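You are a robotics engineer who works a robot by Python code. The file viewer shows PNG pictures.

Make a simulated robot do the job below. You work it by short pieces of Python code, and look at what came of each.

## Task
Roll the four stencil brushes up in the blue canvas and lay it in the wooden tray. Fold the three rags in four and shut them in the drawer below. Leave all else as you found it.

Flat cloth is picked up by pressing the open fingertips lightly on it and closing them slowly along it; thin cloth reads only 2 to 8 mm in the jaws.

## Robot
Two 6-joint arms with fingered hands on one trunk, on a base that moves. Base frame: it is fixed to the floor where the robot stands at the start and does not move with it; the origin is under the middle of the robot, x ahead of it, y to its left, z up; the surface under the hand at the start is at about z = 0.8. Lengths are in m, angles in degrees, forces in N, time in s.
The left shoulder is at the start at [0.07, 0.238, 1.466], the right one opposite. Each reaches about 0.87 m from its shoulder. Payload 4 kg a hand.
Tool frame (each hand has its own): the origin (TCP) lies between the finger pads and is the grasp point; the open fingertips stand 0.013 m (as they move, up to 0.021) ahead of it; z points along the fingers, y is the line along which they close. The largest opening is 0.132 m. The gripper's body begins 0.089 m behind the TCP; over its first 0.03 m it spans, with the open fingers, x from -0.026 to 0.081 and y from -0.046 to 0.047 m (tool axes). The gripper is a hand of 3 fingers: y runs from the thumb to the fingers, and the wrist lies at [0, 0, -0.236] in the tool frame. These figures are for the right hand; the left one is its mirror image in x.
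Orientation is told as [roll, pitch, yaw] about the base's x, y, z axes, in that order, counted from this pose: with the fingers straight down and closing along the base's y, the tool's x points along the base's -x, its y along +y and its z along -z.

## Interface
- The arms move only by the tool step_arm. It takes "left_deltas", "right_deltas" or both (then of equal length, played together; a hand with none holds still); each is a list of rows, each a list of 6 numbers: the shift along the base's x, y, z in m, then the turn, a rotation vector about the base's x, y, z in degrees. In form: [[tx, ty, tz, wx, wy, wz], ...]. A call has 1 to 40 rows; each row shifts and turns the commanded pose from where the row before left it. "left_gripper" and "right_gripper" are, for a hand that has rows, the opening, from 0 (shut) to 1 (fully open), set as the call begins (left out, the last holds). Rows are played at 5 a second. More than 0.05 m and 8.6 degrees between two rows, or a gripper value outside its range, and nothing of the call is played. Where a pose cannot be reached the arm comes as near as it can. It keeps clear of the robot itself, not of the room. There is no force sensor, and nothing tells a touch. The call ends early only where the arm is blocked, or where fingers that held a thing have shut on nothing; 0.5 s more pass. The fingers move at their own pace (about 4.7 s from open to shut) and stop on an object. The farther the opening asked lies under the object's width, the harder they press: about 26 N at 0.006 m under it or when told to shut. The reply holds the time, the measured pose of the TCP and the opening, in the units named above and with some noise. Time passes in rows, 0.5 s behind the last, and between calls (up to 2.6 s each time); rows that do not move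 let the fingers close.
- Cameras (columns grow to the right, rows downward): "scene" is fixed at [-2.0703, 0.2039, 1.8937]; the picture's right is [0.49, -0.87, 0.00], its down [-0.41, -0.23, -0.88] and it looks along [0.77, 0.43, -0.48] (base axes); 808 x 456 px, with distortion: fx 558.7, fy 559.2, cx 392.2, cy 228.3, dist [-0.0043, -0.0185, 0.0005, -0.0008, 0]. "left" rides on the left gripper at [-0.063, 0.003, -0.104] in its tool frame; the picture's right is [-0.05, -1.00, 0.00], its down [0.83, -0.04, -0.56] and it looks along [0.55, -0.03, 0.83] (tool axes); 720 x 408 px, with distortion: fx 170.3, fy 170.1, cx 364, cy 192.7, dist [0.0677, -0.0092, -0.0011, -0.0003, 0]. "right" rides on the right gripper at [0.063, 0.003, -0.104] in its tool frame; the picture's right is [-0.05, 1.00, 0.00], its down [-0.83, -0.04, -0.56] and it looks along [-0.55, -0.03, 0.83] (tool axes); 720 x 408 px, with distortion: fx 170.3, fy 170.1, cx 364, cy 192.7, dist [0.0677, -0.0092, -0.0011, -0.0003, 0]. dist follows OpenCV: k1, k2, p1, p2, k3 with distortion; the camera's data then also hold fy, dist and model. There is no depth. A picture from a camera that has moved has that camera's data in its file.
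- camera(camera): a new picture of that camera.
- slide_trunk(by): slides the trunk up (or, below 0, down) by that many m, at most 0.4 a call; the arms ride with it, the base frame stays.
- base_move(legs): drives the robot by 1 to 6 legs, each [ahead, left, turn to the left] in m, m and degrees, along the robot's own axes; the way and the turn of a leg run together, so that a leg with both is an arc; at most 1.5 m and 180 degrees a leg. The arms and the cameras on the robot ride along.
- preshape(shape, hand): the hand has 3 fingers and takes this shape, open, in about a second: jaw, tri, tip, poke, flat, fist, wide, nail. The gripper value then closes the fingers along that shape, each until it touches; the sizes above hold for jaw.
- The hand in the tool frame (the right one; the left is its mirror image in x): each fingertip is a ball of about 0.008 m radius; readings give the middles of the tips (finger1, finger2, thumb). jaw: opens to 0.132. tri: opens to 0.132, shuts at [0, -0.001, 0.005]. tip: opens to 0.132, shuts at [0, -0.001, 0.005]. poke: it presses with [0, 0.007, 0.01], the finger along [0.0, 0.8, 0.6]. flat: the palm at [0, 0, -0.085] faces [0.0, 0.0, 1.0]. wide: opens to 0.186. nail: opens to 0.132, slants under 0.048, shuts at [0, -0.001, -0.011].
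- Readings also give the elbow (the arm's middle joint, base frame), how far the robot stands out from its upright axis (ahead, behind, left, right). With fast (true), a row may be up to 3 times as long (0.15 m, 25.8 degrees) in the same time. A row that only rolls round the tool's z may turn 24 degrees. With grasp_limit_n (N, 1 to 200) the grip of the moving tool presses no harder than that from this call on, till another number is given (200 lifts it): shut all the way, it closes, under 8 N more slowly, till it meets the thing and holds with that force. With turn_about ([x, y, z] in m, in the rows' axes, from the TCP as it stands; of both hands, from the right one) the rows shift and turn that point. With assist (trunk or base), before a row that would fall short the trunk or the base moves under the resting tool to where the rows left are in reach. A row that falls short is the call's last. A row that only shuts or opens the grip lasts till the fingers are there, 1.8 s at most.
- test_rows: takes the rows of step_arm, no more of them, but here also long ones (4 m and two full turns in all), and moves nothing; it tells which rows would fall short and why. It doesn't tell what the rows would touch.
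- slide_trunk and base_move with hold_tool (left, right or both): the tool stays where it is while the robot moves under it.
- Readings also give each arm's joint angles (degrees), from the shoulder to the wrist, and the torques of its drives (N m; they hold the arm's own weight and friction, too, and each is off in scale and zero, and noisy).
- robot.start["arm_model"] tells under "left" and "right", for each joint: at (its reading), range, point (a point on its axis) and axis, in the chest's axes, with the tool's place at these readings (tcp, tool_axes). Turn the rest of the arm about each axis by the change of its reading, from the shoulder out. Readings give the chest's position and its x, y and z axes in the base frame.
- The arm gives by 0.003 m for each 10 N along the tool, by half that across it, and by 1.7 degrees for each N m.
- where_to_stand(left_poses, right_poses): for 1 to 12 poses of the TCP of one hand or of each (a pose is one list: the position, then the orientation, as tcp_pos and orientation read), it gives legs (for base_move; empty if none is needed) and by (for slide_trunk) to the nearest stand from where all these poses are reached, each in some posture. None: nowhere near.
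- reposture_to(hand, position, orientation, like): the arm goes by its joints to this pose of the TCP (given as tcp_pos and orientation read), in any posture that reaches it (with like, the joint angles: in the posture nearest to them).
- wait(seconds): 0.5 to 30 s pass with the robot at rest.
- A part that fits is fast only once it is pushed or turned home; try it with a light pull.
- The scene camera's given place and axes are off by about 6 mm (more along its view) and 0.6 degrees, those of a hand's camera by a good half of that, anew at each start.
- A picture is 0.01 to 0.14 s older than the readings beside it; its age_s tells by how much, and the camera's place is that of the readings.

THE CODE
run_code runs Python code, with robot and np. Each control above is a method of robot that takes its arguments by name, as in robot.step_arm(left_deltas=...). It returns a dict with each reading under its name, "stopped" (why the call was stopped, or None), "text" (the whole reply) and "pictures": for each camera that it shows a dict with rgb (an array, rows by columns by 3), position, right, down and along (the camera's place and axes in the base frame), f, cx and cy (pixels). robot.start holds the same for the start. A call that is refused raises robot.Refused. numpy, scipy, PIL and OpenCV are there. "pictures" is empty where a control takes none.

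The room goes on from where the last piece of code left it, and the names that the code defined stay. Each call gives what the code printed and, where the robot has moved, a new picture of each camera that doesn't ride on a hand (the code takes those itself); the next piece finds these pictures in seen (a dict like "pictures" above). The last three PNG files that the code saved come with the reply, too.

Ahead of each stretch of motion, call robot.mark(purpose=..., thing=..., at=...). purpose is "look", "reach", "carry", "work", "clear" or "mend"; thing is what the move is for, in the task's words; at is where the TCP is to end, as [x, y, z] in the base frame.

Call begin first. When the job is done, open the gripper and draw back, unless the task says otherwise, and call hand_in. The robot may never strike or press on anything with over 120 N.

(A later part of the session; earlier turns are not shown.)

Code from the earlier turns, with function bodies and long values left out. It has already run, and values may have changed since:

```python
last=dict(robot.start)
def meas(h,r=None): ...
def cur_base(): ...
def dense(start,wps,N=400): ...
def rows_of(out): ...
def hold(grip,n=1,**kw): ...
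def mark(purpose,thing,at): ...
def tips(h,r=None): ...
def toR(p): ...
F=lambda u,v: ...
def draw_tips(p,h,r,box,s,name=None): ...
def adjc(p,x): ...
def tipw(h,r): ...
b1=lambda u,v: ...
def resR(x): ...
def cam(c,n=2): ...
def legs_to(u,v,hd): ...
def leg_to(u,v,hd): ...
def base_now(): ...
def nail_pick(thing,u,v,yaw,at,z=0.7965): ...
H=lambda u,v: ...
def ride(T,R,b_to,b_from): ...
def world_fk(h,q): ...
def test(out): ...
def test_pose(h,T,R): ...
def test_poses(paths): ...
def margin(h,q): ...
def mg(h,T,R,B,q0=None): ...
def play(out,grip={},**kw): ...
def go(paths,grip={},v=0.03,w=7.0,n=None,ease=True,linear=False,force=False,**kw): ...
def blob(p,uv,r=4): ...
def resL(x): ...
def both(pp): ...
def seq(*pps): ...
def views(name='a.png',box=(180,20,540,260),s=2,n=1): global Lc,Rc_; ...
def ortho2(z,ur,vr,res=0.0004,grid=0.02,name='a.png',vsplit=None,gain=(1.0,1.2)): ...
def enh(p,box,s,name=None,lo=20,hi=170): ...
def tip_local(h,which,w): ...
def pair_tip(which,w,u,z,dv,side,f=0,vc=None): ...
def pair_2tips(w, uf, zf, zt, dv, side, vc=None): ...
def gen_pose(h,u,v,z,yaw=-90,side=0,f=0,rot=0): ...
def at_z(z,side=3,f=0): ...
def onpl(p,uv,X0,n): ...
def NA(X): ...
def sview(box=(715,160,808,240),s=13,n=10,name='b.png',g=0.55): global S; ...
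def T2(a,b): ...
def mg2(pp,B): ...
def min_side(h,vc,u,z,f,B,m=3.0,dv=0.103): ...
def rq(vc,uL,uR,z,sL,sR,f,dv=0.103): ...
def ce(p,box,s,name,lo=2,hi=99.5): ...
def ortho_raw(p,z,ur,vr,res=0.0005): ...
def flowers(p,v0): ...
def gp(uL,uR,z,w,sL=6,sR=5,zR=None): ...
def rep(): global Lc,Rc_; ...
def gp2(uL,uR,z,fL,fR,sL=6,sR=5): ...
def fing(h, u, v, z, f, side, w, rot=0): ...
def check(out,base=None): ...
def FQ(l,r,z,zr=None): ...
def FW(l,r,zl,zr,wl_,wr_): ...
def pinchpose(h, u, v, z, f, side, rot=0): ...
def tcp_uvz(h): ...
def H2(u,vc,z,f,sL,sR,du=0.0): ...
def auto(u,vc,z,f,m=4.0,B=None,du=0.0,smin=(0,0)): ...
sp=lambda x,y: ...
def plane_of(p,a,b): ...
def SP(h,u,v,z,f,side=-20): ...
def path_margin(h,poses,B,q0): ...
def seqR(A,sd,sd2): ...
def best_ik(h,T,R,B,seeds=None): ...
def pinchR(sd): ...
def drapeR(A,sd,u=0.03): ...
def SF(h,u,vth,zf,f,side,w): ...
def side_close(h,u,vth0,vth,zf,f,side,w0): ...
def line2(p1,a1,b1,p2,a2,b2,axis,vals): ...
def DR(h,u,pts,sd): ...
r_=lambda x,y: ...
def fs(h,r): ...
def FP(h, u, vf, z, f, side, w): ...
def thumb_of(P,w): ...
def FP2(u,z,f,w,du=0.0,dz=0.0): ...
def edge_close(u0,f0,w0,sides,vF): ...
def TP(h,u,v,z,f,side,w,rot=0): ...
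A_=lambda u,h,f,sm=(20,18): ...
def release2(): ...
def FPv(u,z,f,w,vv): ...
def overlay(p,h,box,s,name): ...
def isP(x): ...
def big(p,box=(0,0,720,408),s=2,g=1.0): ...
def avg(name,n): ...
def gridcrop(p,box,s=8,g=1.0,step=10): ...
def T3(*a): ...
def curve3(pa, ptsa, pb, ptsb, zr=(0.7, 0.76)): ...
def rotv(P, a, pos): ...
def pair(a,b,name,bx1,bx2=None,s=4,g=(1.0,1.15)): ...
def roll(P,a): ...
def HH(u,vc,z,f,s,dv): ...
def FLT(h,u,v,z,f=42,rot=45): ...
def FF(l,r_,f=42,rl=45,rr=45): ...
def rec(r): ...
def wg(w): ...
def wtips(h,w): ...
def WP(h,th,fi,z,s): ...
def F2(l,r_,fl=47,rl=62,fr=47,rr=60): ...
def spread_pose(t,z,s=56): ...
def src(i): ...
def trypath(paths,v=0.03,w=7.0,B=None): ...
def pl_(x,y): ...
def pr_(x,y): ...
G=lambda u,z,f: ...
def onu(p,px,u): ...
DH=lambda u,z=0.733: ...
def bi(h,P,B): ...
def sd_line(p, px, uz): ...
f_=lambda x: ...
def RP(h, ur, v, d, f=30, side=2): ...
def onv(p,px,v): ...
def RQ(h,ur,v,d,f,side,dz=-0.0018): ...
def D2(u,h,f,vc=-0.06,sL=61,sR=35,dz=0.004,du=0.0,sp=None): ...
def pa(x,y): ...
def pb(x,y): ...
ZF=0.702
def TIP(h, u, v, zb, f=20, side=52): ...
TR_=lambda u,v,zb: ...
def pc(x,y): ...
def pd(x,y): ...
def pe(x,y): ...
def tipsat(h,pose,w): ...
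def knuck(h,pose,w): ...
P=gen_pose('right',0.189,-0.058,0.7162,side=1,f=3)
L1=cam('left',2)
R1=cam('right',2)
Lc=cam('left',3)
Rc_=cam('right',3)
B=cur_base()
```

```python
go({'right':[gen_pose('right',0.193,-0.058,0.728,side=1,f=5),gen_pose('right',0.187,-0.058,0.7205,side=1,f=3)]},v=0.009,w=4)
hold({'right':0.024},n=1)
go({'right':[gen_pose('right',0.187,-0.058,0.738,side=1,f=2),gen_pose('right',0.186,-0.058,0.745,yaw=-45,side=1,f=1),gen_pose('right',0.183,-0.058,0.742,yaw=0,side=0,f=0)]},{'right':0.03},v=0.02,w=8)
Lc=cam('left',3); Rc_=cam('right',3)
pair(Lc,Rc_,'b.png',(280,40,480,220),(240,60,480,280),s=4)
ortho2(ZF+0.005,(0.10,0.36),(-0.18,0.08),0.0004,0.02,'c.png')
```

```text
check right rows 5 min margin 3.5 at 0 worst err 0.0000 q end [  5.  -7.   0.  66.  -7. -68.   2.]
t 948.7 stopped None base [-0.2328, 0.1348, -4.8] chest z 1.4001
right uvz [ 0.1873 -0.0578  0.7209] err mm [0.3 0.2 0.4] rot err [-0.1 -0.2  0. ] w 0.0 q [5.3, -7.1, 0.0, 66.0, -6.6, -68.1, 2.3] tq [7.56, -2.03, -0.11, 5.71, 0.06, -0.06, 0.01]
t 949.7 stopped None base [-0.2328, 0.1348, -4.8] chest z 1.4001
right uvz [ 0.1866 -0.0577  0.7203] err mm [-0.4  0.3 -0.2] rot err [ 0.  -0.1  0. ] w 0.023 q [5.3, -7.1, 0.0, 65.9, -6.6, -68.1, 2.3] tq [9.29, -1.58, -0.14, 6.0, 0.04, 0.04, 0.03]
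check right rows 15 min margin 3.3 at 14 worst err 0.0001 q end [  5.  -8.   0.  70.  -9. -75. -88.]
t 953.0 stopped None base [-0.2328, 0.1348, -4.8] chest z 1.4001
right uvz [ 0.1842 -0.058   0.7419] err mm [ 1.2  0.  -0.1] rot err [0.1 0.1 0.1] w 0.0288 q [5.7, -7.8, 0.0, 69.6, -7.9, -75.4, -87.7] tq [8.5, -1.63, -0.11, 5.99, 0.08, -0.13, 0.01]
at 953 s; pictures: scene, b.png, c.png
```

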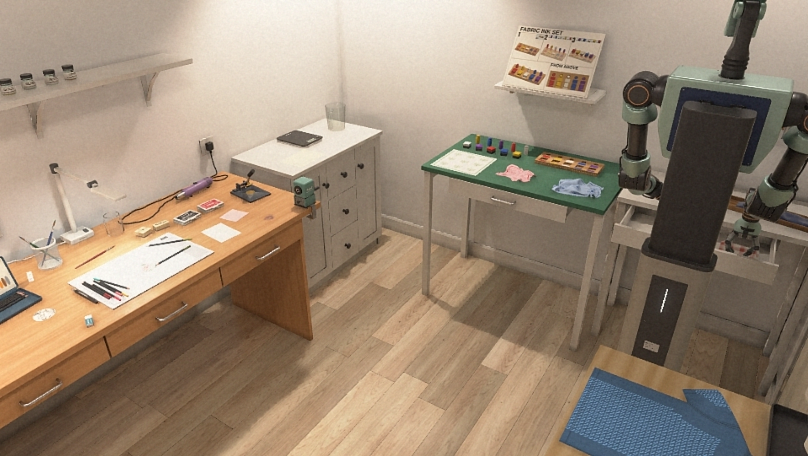

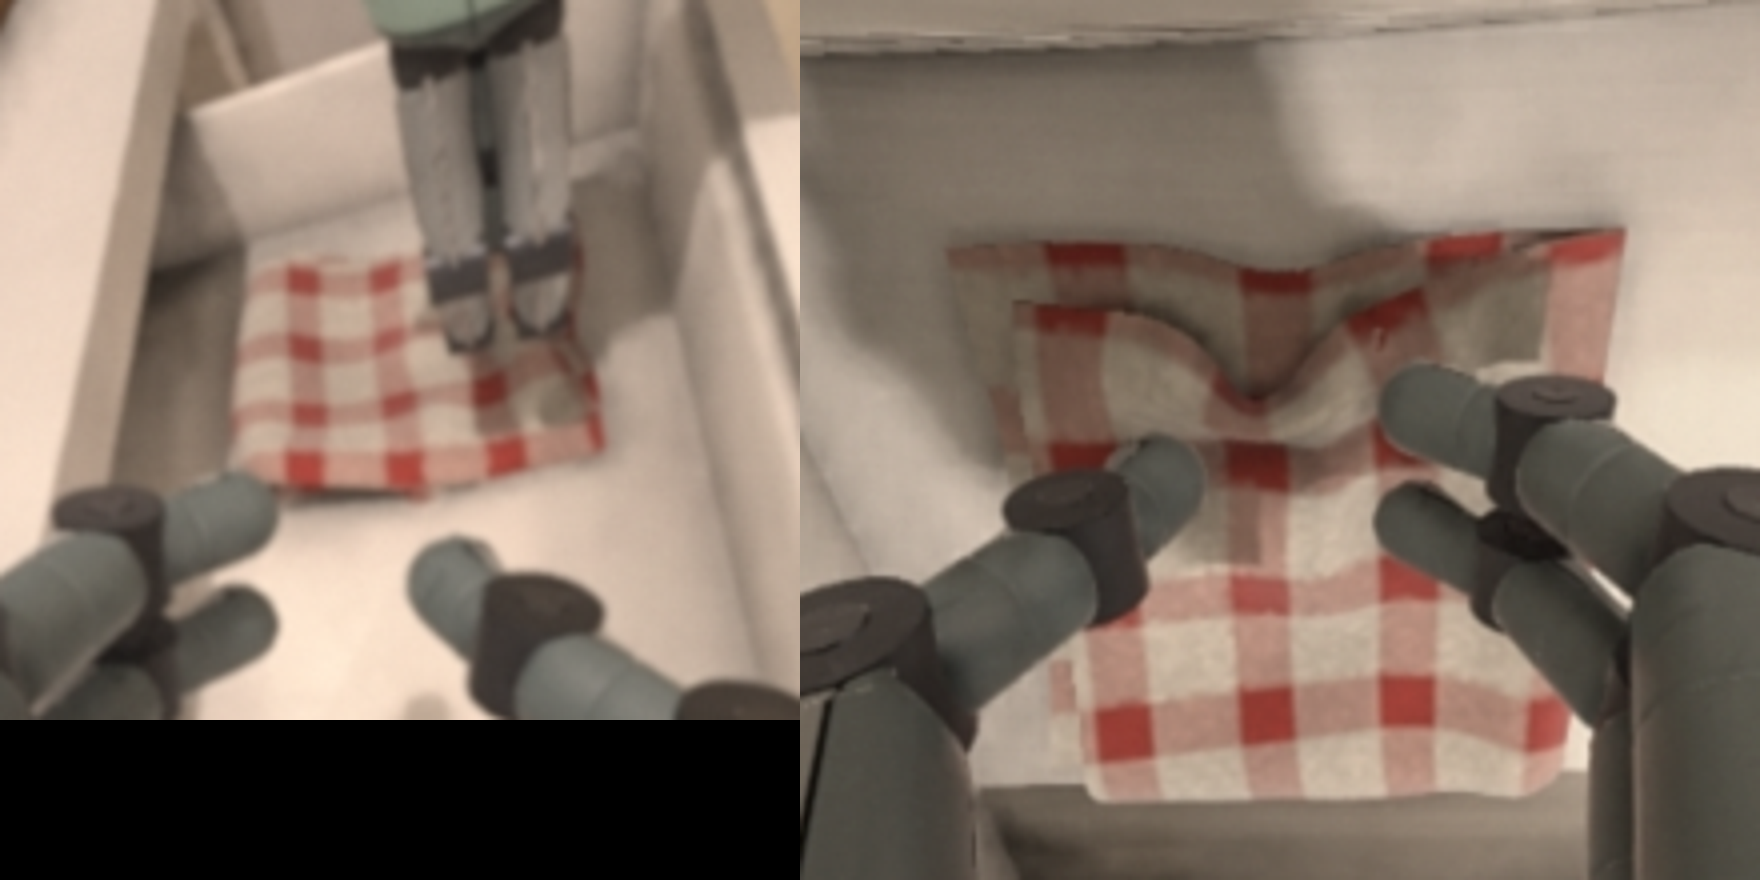

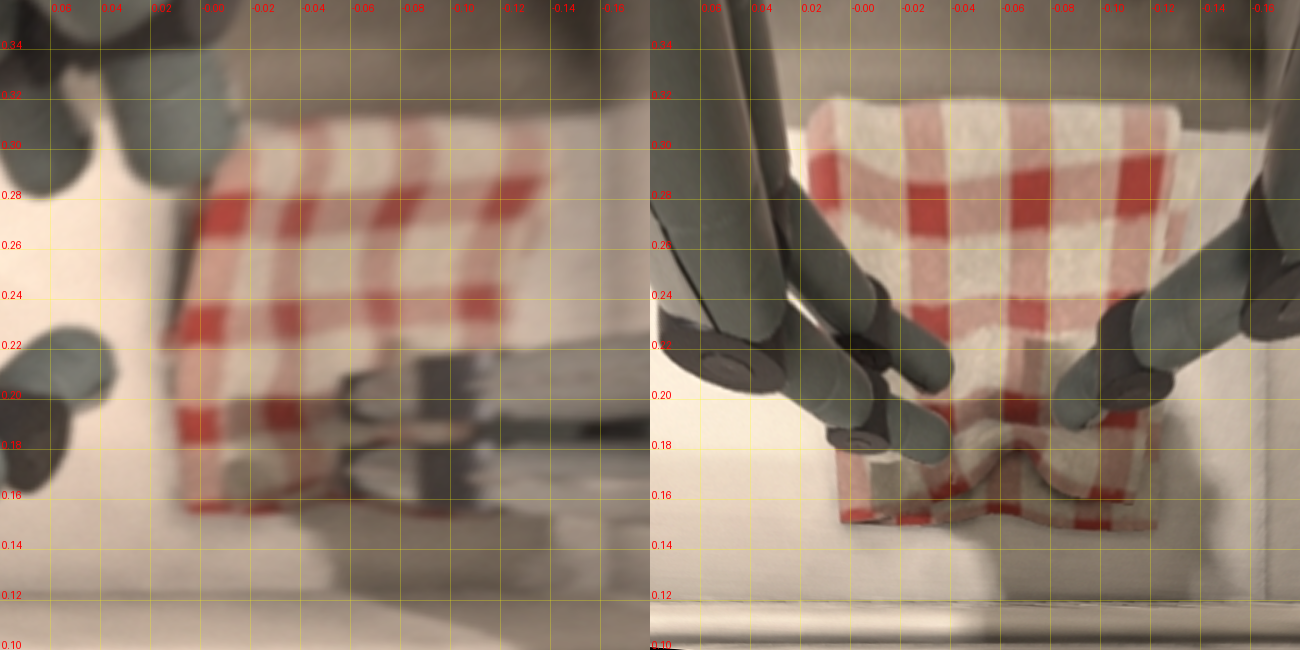

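```python
go({'right':[gen_pose('right',0.177,-0.063,0.730,yaw=0,side=0,f=0),gen_pose('right',0.176,-0.063,0.7165,yaw=0,side=1,f=0)]},{'right':0.05},v=0.007,w=3)
print(tips('right'))
R1=cam('right',2)
hold({'right':0.0},n=1,grasp_limit_n=7)
R2=cam('right',2)
if last['right_grip_width']>0.010: hold({'right':0.0},n=1)
print(tips('right'))
Lc=cam('left',3); Rc_=cam('right',3)
pair(R1,R2,'a.png',(250,70,470,270),s=4,g=(1.2,1.2))
pair(Lc,Rc_,'b.png',(280,40,480,220),(250,70,470,270),s=4)
ortho2(ZF+0.005,(0.10,0.36),(-0.18,0.08),0.0004,0.02,'c.png')
```

```text
check right rows 6 min margin 3.5 at 0 worst err 0.0001 q end [  6.  -7.   0.  64.  -6. -70. -88.]
t 954.5 stopped None base [-0.2328, 0.1348, -4.8] chest z 1.4002
right uvz [ 0.1763 -0.0631  0.718 ] err mm [ 0.3 -0.1  1.5] rot err [-0.3  0.  -0.1] w 0.0493 q [6.0, -6.5, 0.0, 64.6, -6.1, -70.7, -87.6] tq [8.01, -2.15, -0.14, 4.57, 0.09, 0.03, 0.07]
[[ 0.1635 -0.0302  0.7139]
 [ 0.1889 -0.0306  0.7124]
 [ 0.1758 -0.0978  0.7142]]
t 957.4 stopped None base [-0.2328, 0.1349, -4.8] chest z 1.4001
right uvz [ 0.1771 -0.0618  0.7186] err mm [1.1 1.2 2.1] rot err [-0.1  0.  -0.1] w 0.0 q [6.1, -6.6, 0.0, 64.7, -6.0, -70.8, -87.7] tq [6.98, -0.14, -0.19, 4.0, -0.16, -0.07, 0.02]
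[[ 0.1655 -0.0555  0.7125]
 [ 0.189  -0.0584  0.7129]
 [ 0.177  -0.0748  0.7146]]
at 957 s; pictures: scene, a.png, b.png, c.png
```

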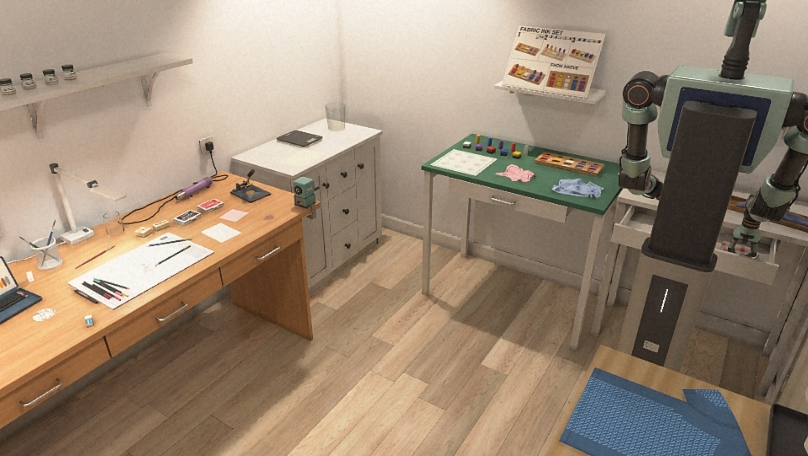

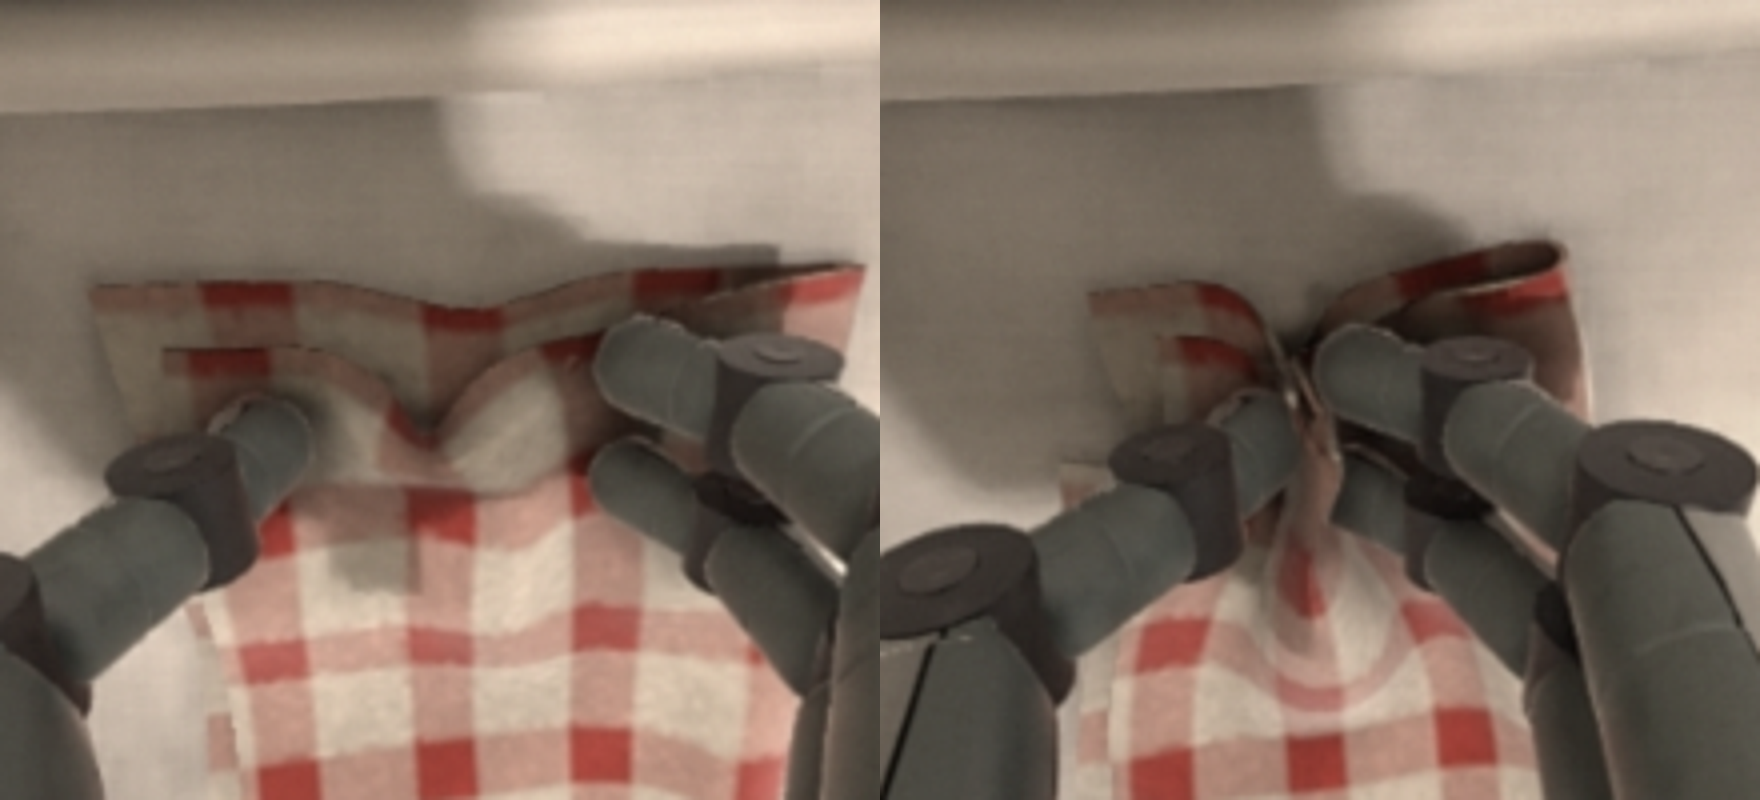

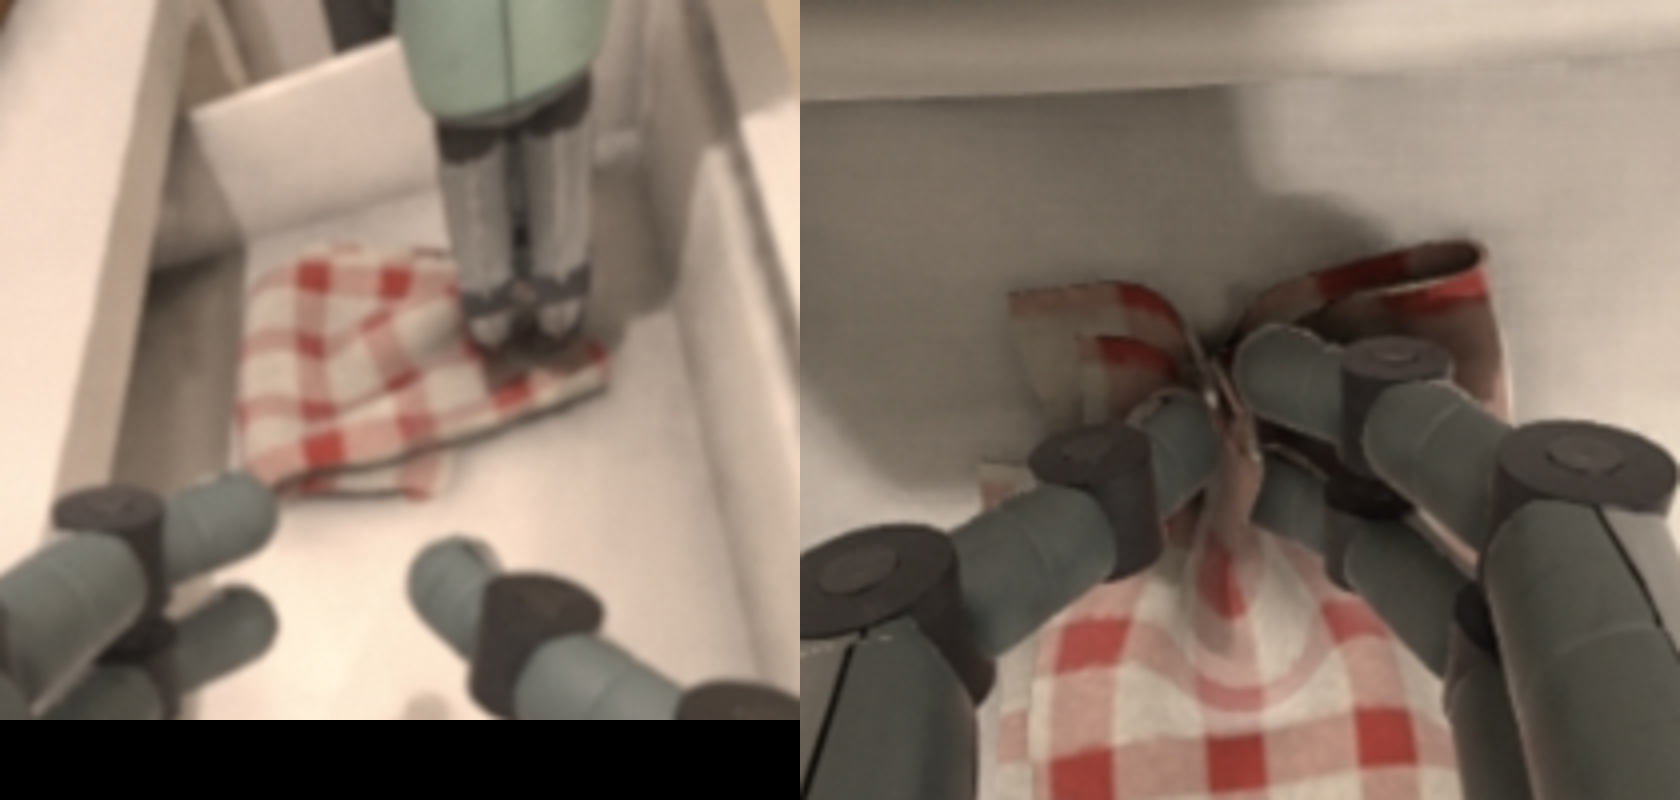

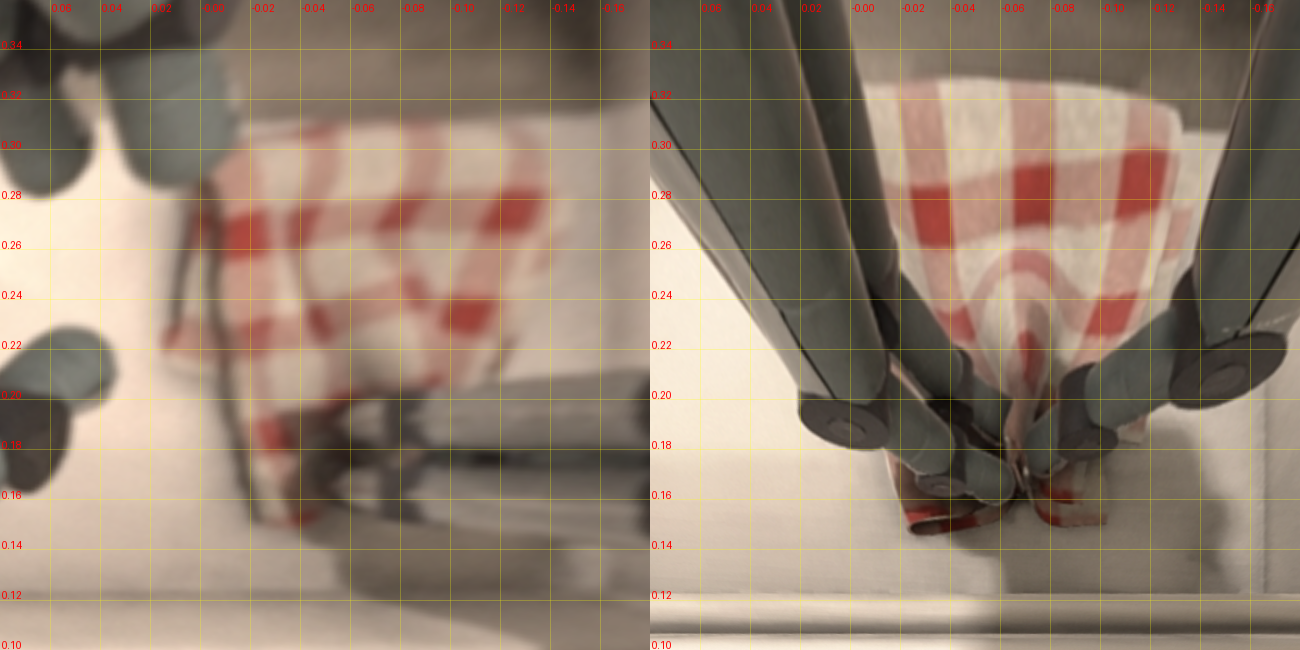

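```python
go({'right':[gen_pose('right',0.179,-0.063,0.732,yaw=0,side=1,f=0),gen_pose('right',0.190,-0.063,0.739,yaw=0,side=1,f=-1),gen_pose('right',0.208,-0.063,0.741,yaw=-3,side=1,f=-2)]},v=0.007,w=3,grasp_limit_n=16)
print(tips('right'))
Lc=cam('left',3); Rc_=cam('right',3)
pair(Lc,Rc_,'b.png',(280,40,480,220),(250,70,470,270),s=4)
ortho2(ZF+0.003,(0.10,0.36),(-0.18,0.08),0.0004,0.02,'c.png')
```

```text
check right rows 9 min margin 4.6 at 3 worst err 0.0001 q end [ 12.  -7.   0.  61.  -6. -75. -84.]
t 959.5 stopped None base [-0.2328, 0.1348, -4.8] chest z 1.4001
right uvz [ 0.2085 -0.063   0.7409] err mm [ 0.5 -0.  -0.1] rot err [-0.1 -0.   0.1] w 0.0 q [12.1, -6.3, 0.0, 61.5, -5.4, -75.5, -84.6] tq [10.55, -0.94, -0.17, 5.91, 0.09, -0.15, 0.05]
[[ 0.1969 -0.0583  0.7365]
 [ 0.2204 -0.0603  0.7347]
 [ 0.2076 -0.0747  0.7368]]
at 960 s; pictures: scene, b.png, c.png
```

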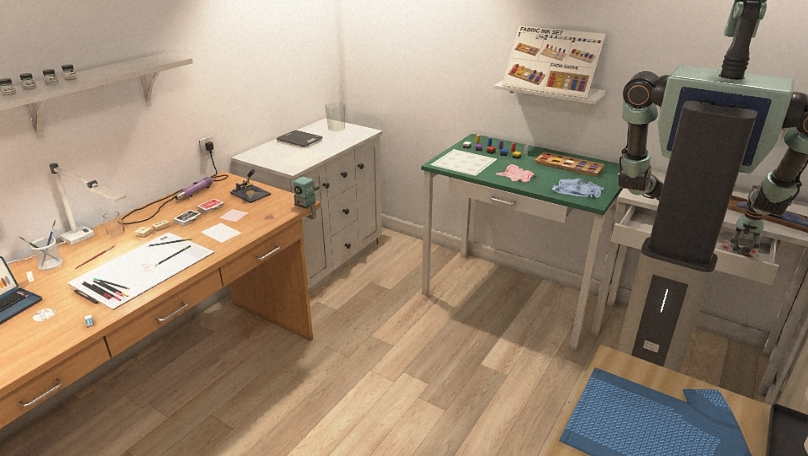

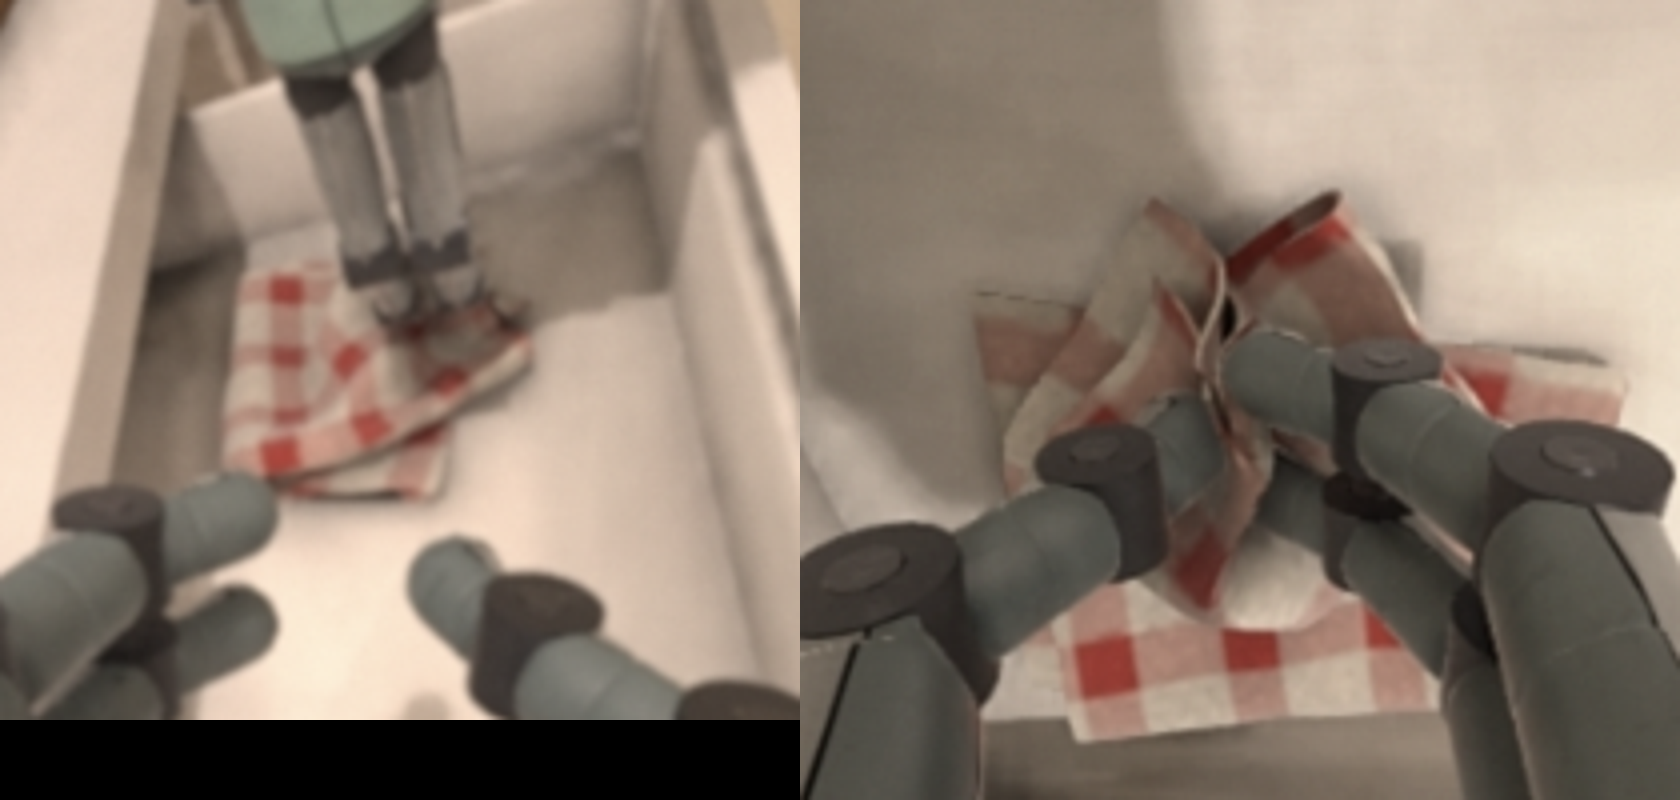

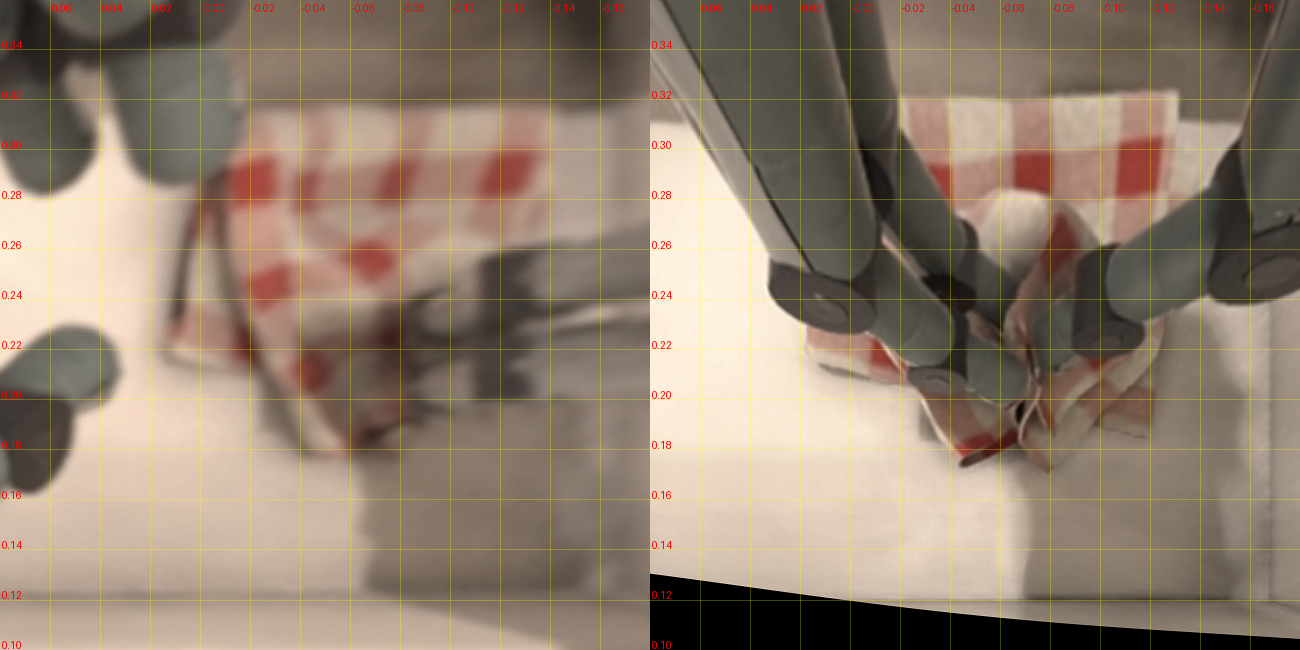

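```python
def G0(u,z,f,v=-0.062,yaw=-3,side=1): return gen_pose('right',u,v,z,yaw=yaw,side=side,f=f)
go({'right':[G0(0.218,0.765,0),G0(0.245,0.787,4),G0(0.277,0.785,12)]},v=0.012,w=4)
Lc=cam('left',3); Rc_=cam('right',3)
pair(Lc,Rc_,'b.png',(260,30,460,210),(250,70,470,290),s=4)
ortho2(ZF+0.003,(0.14,0.40),(-0.18,0.08),0.0004,0.02,'c.png')
```

```text
check right rows 10 min margin 4.2 at 5 worst err 0.0000 q end [ 12.  -7.   0.  69.  -7. -69. -85.]
t 961.8 stopped None base [-0.2328, 0.1348, -4.8] chest z 1.4001
right uvz [ 0.2774 -0.0621  0.7845] err mm [ 0.4 -0.1 -0.5] rot err [-0.1  0.1  0.1] w 0.0 q [12.0, -6.9, 0.0, 68.9, -6.4, -69.0, -85.3] tq [10.89, -2.08, -0.18, 6.89, -0.06, 0.28, 0.03]
at 962 s; pictures: scene, b.png, c.png
```

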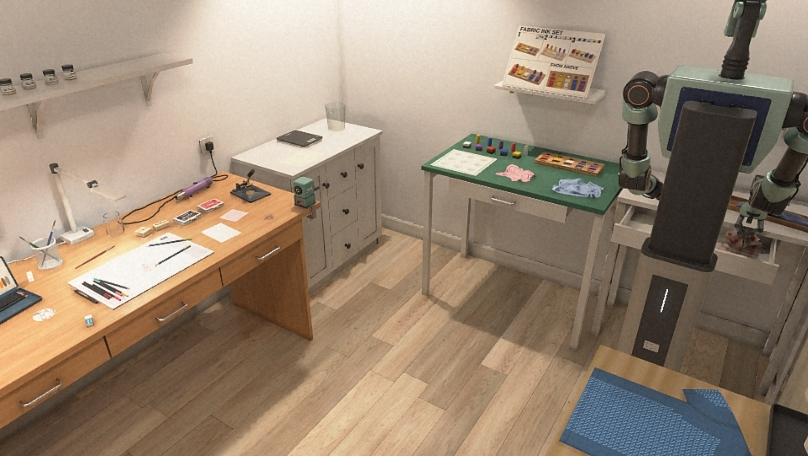

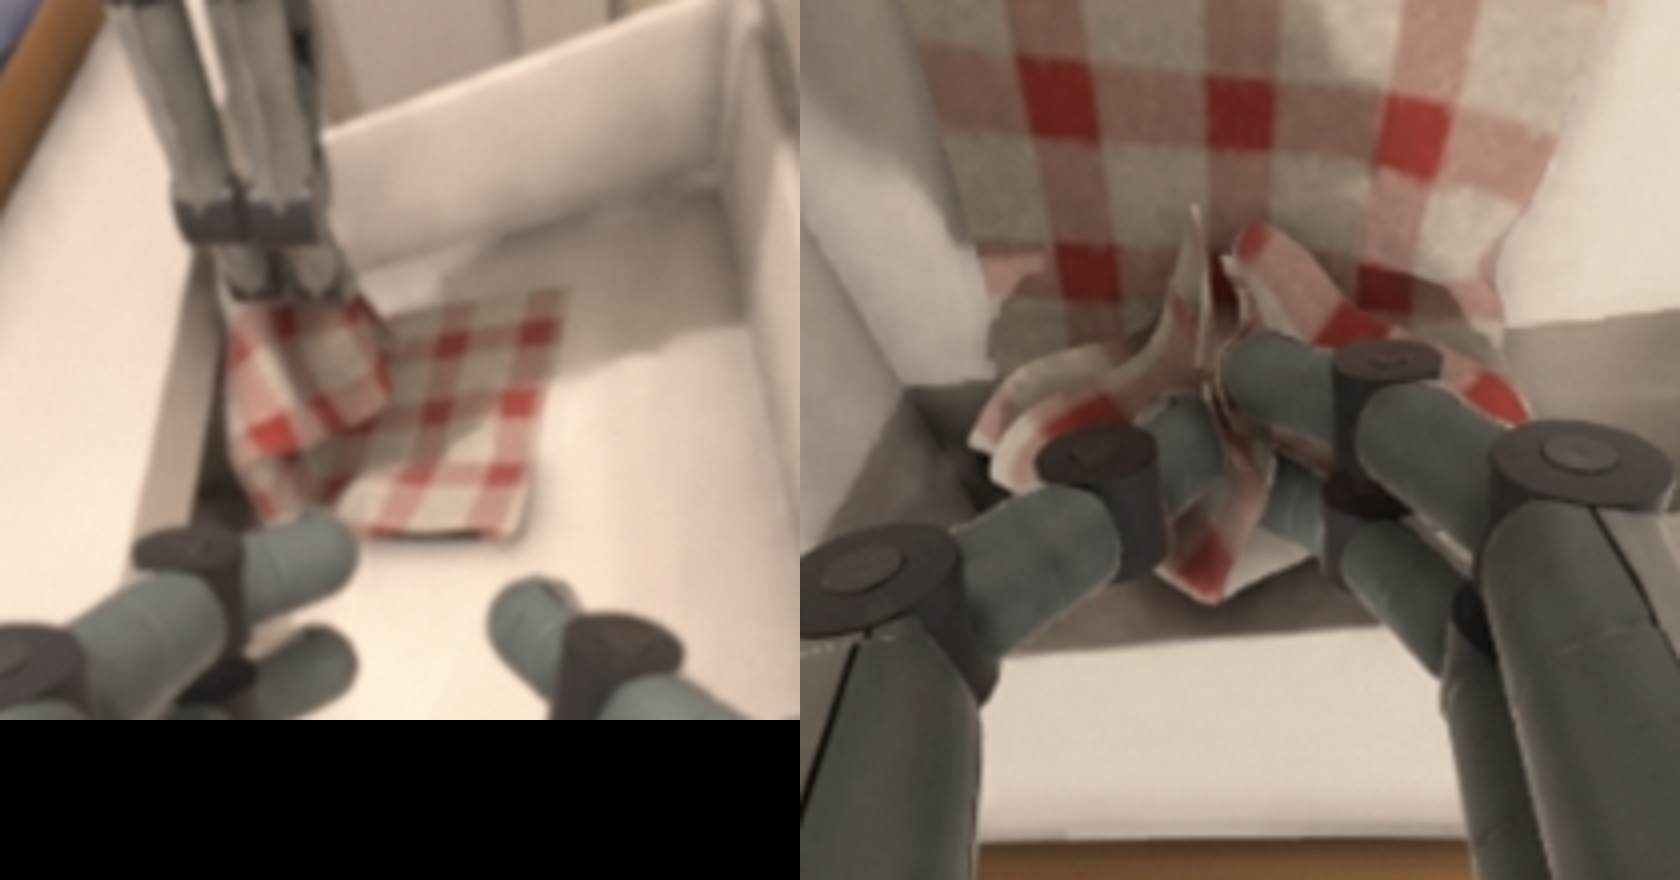

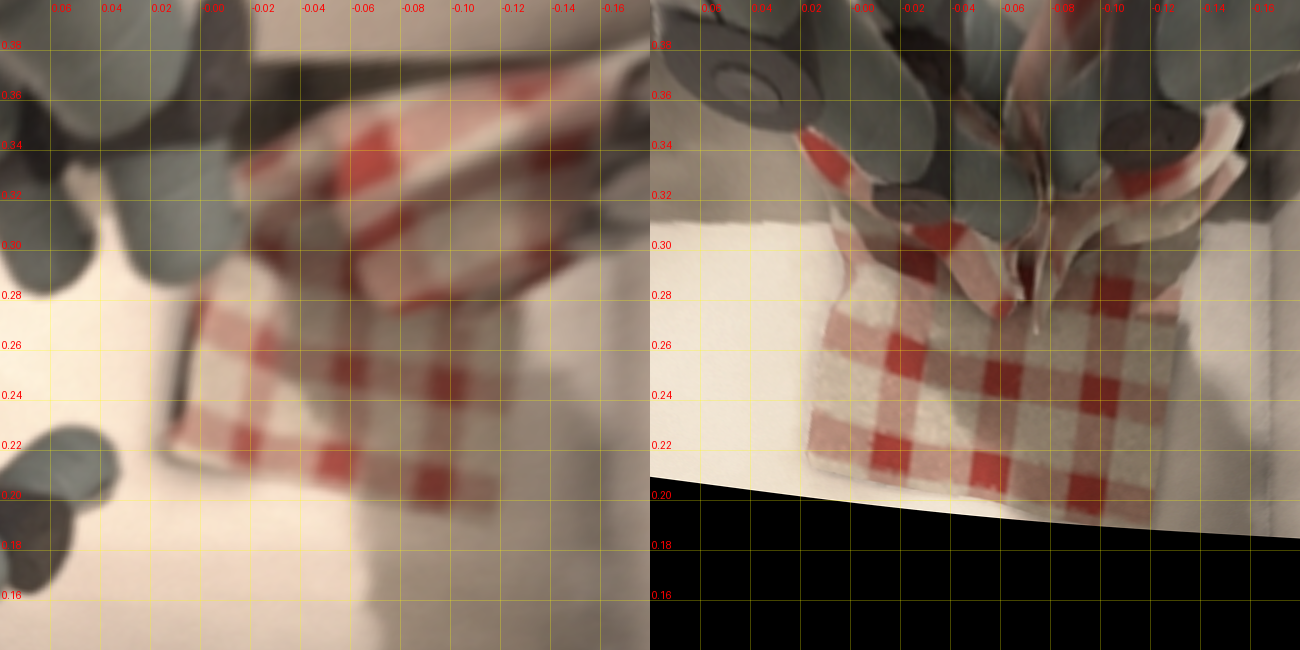

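```python
go({'right':[G0(0.281,0.772,17,v=-0.066,yaw=-8),G0(0.282,0.757,20,v=-0.068,yaw=-11)]},v=0.008,w=3)
Lc=cam('left',3); Rc_=cam('right',3)
pair(Lc,Rc_,'b.png',(260,30,460,210),(250,70,470,290),s=4,g=(1.2,1.3))
ortho2(ZF+0.003,(0.14,0.40),(-0.18,0.08),0.0004,0.02,'c.png',gain=(1.3,1.4))
```

```text
check right rows 7 min margin 4.5 at 0 worst err 0.0000 q end [  9.  -6.   0.  66.  -6. -55. -77.]
t 963.9 stopped None base [-0.2328, 0.1348, -4.8] chest z 1.4001
right uvz [ 0.282  -0.0683  0.7564] err mm [ 0.  -0.3 -0.6] rot err [0.1 0.3 0.2] w 0.0 q [9.0, -5.8, 0.0, 66.0, -5.3, -55.3, -77.6] tq [10.13, -0.9, -0.12, 6.3, 0.07, 0.4, 0.02]
at 964 s; pictures: scene, b.png, c.png
```

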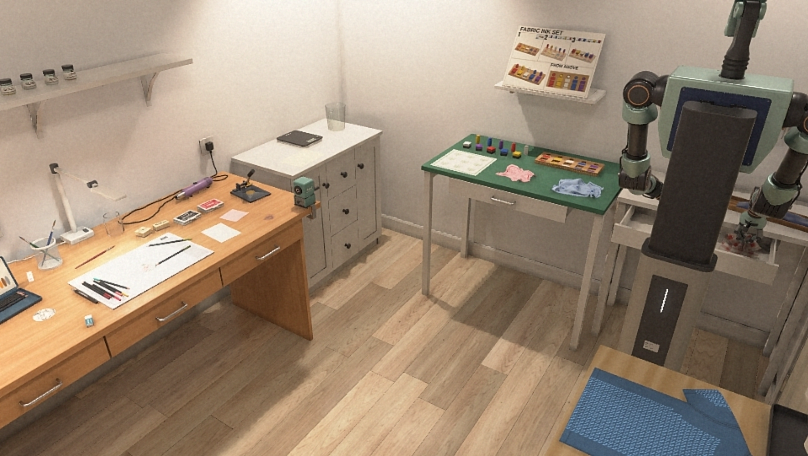

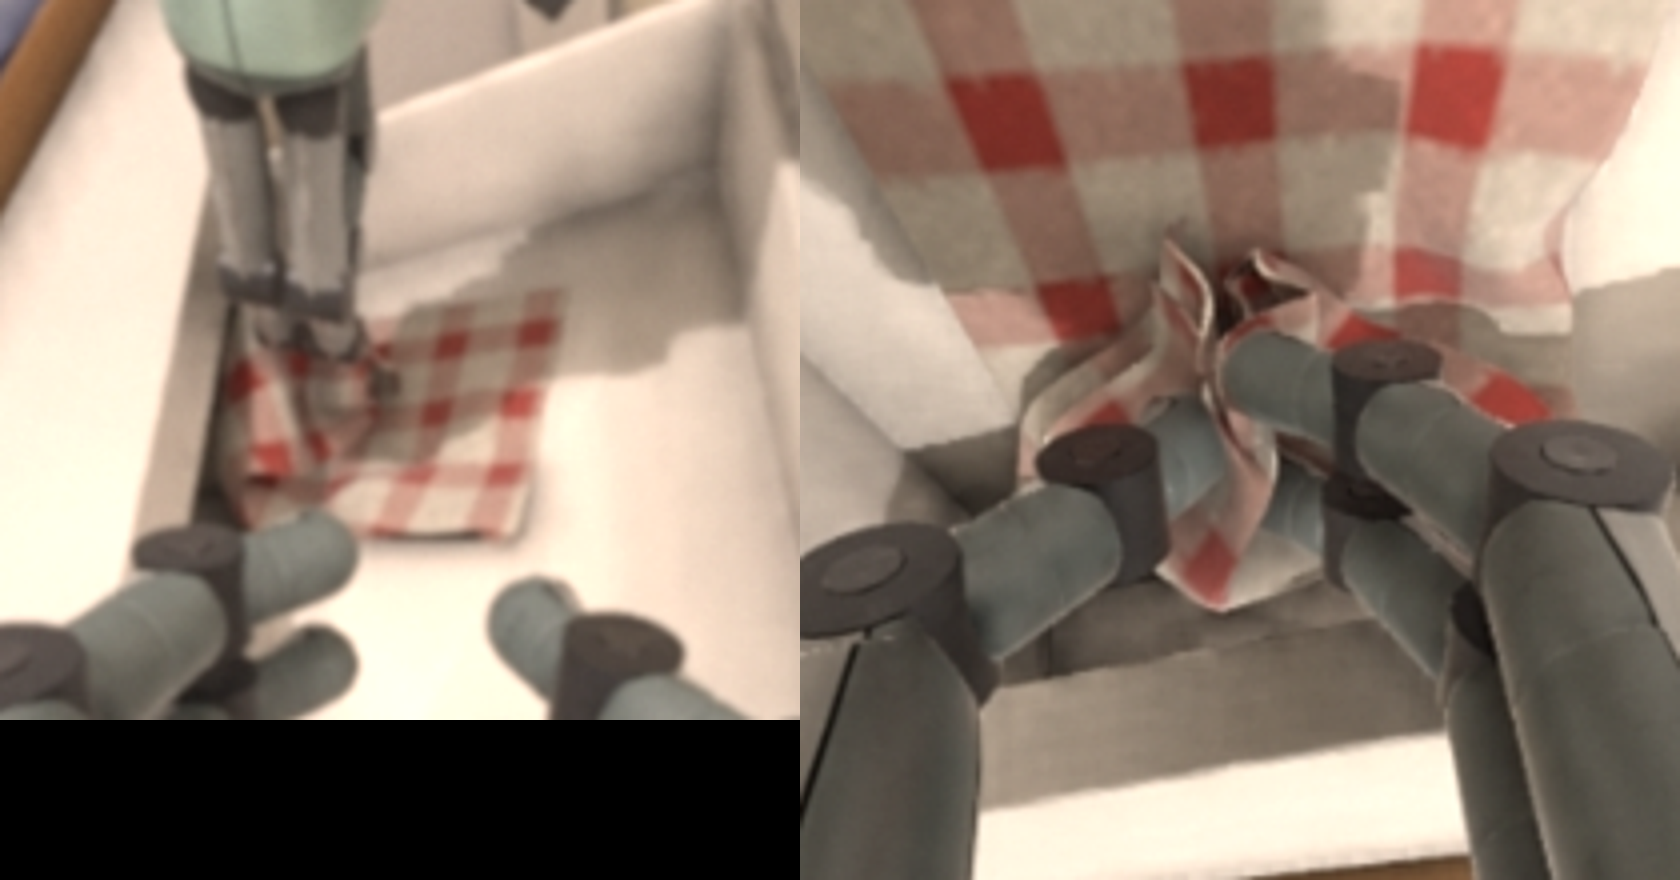

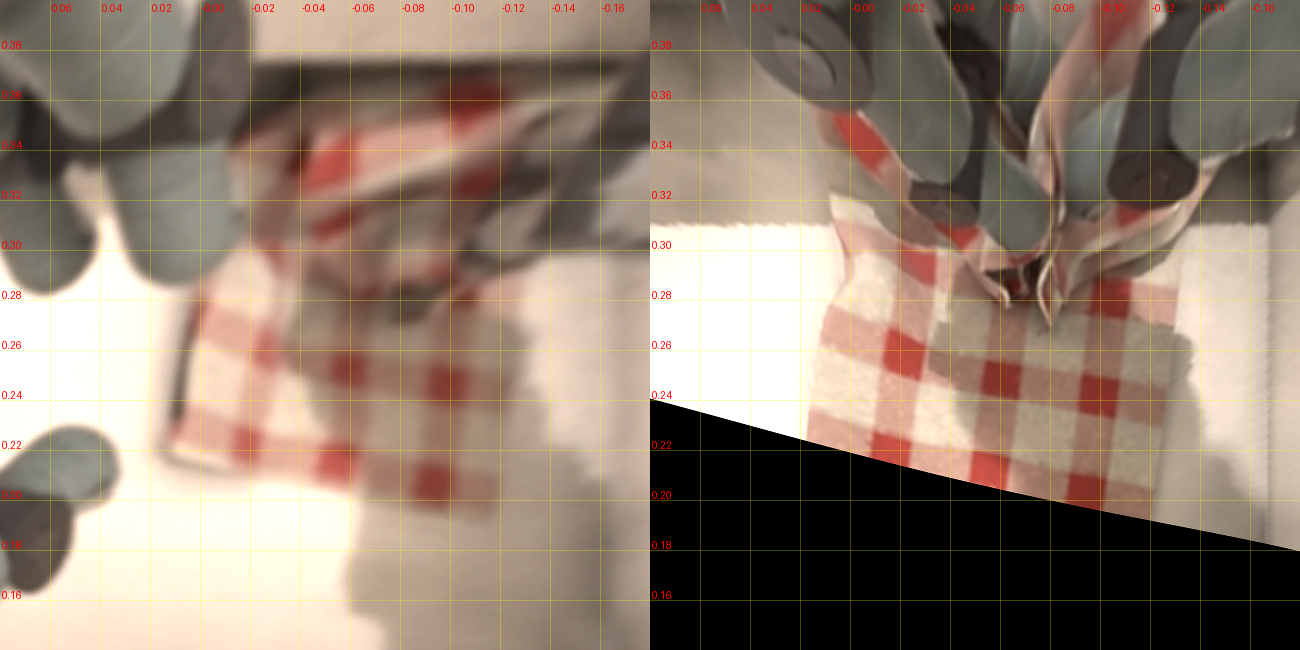

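```python
go({'right':[G0(0.262,0.757,6,v=-0.064,yaw=-11),G0(0.234,0.746,-6,v=-0.058,yaw=-11)]},v=0.009,w=4)
Lc=cam('left',3); Rc_=cam('right',3)
pair(Lc,Rc_,'b.png',(260,30,460,210),(250,70,470,290),s=4,g=(1.1,1.2))
ortho2(ZF+0.003,(0.14,0.40),(-0.18,0.08),0.0004,0.02,'c.png',gain=(1.1,1.2))
```

```text
check right rows 9 min margin 5.2 at 6 worst err 0.0001 q end [ 22.  -7.   0.  48.  -5. -76. -75.]
t 966.0 stopped None base [-0.2328, 0.1348, -4.8] chest z 1.4001
right uvz [ 0.2346 -0.0583  0.7456] err mm [ 0.6 -0.3 -0.4] rot err [0.  0.2 0.3] w 0.0 q [22.1, -6.1, 0.0, 48.0, -4.5, -76.3, -75.7] tq [13.06, -1.85, -0.26, 5.71, -0.05, -0.24, 0.08]
at 966 s; pictures: scene, b.png, c.png
```

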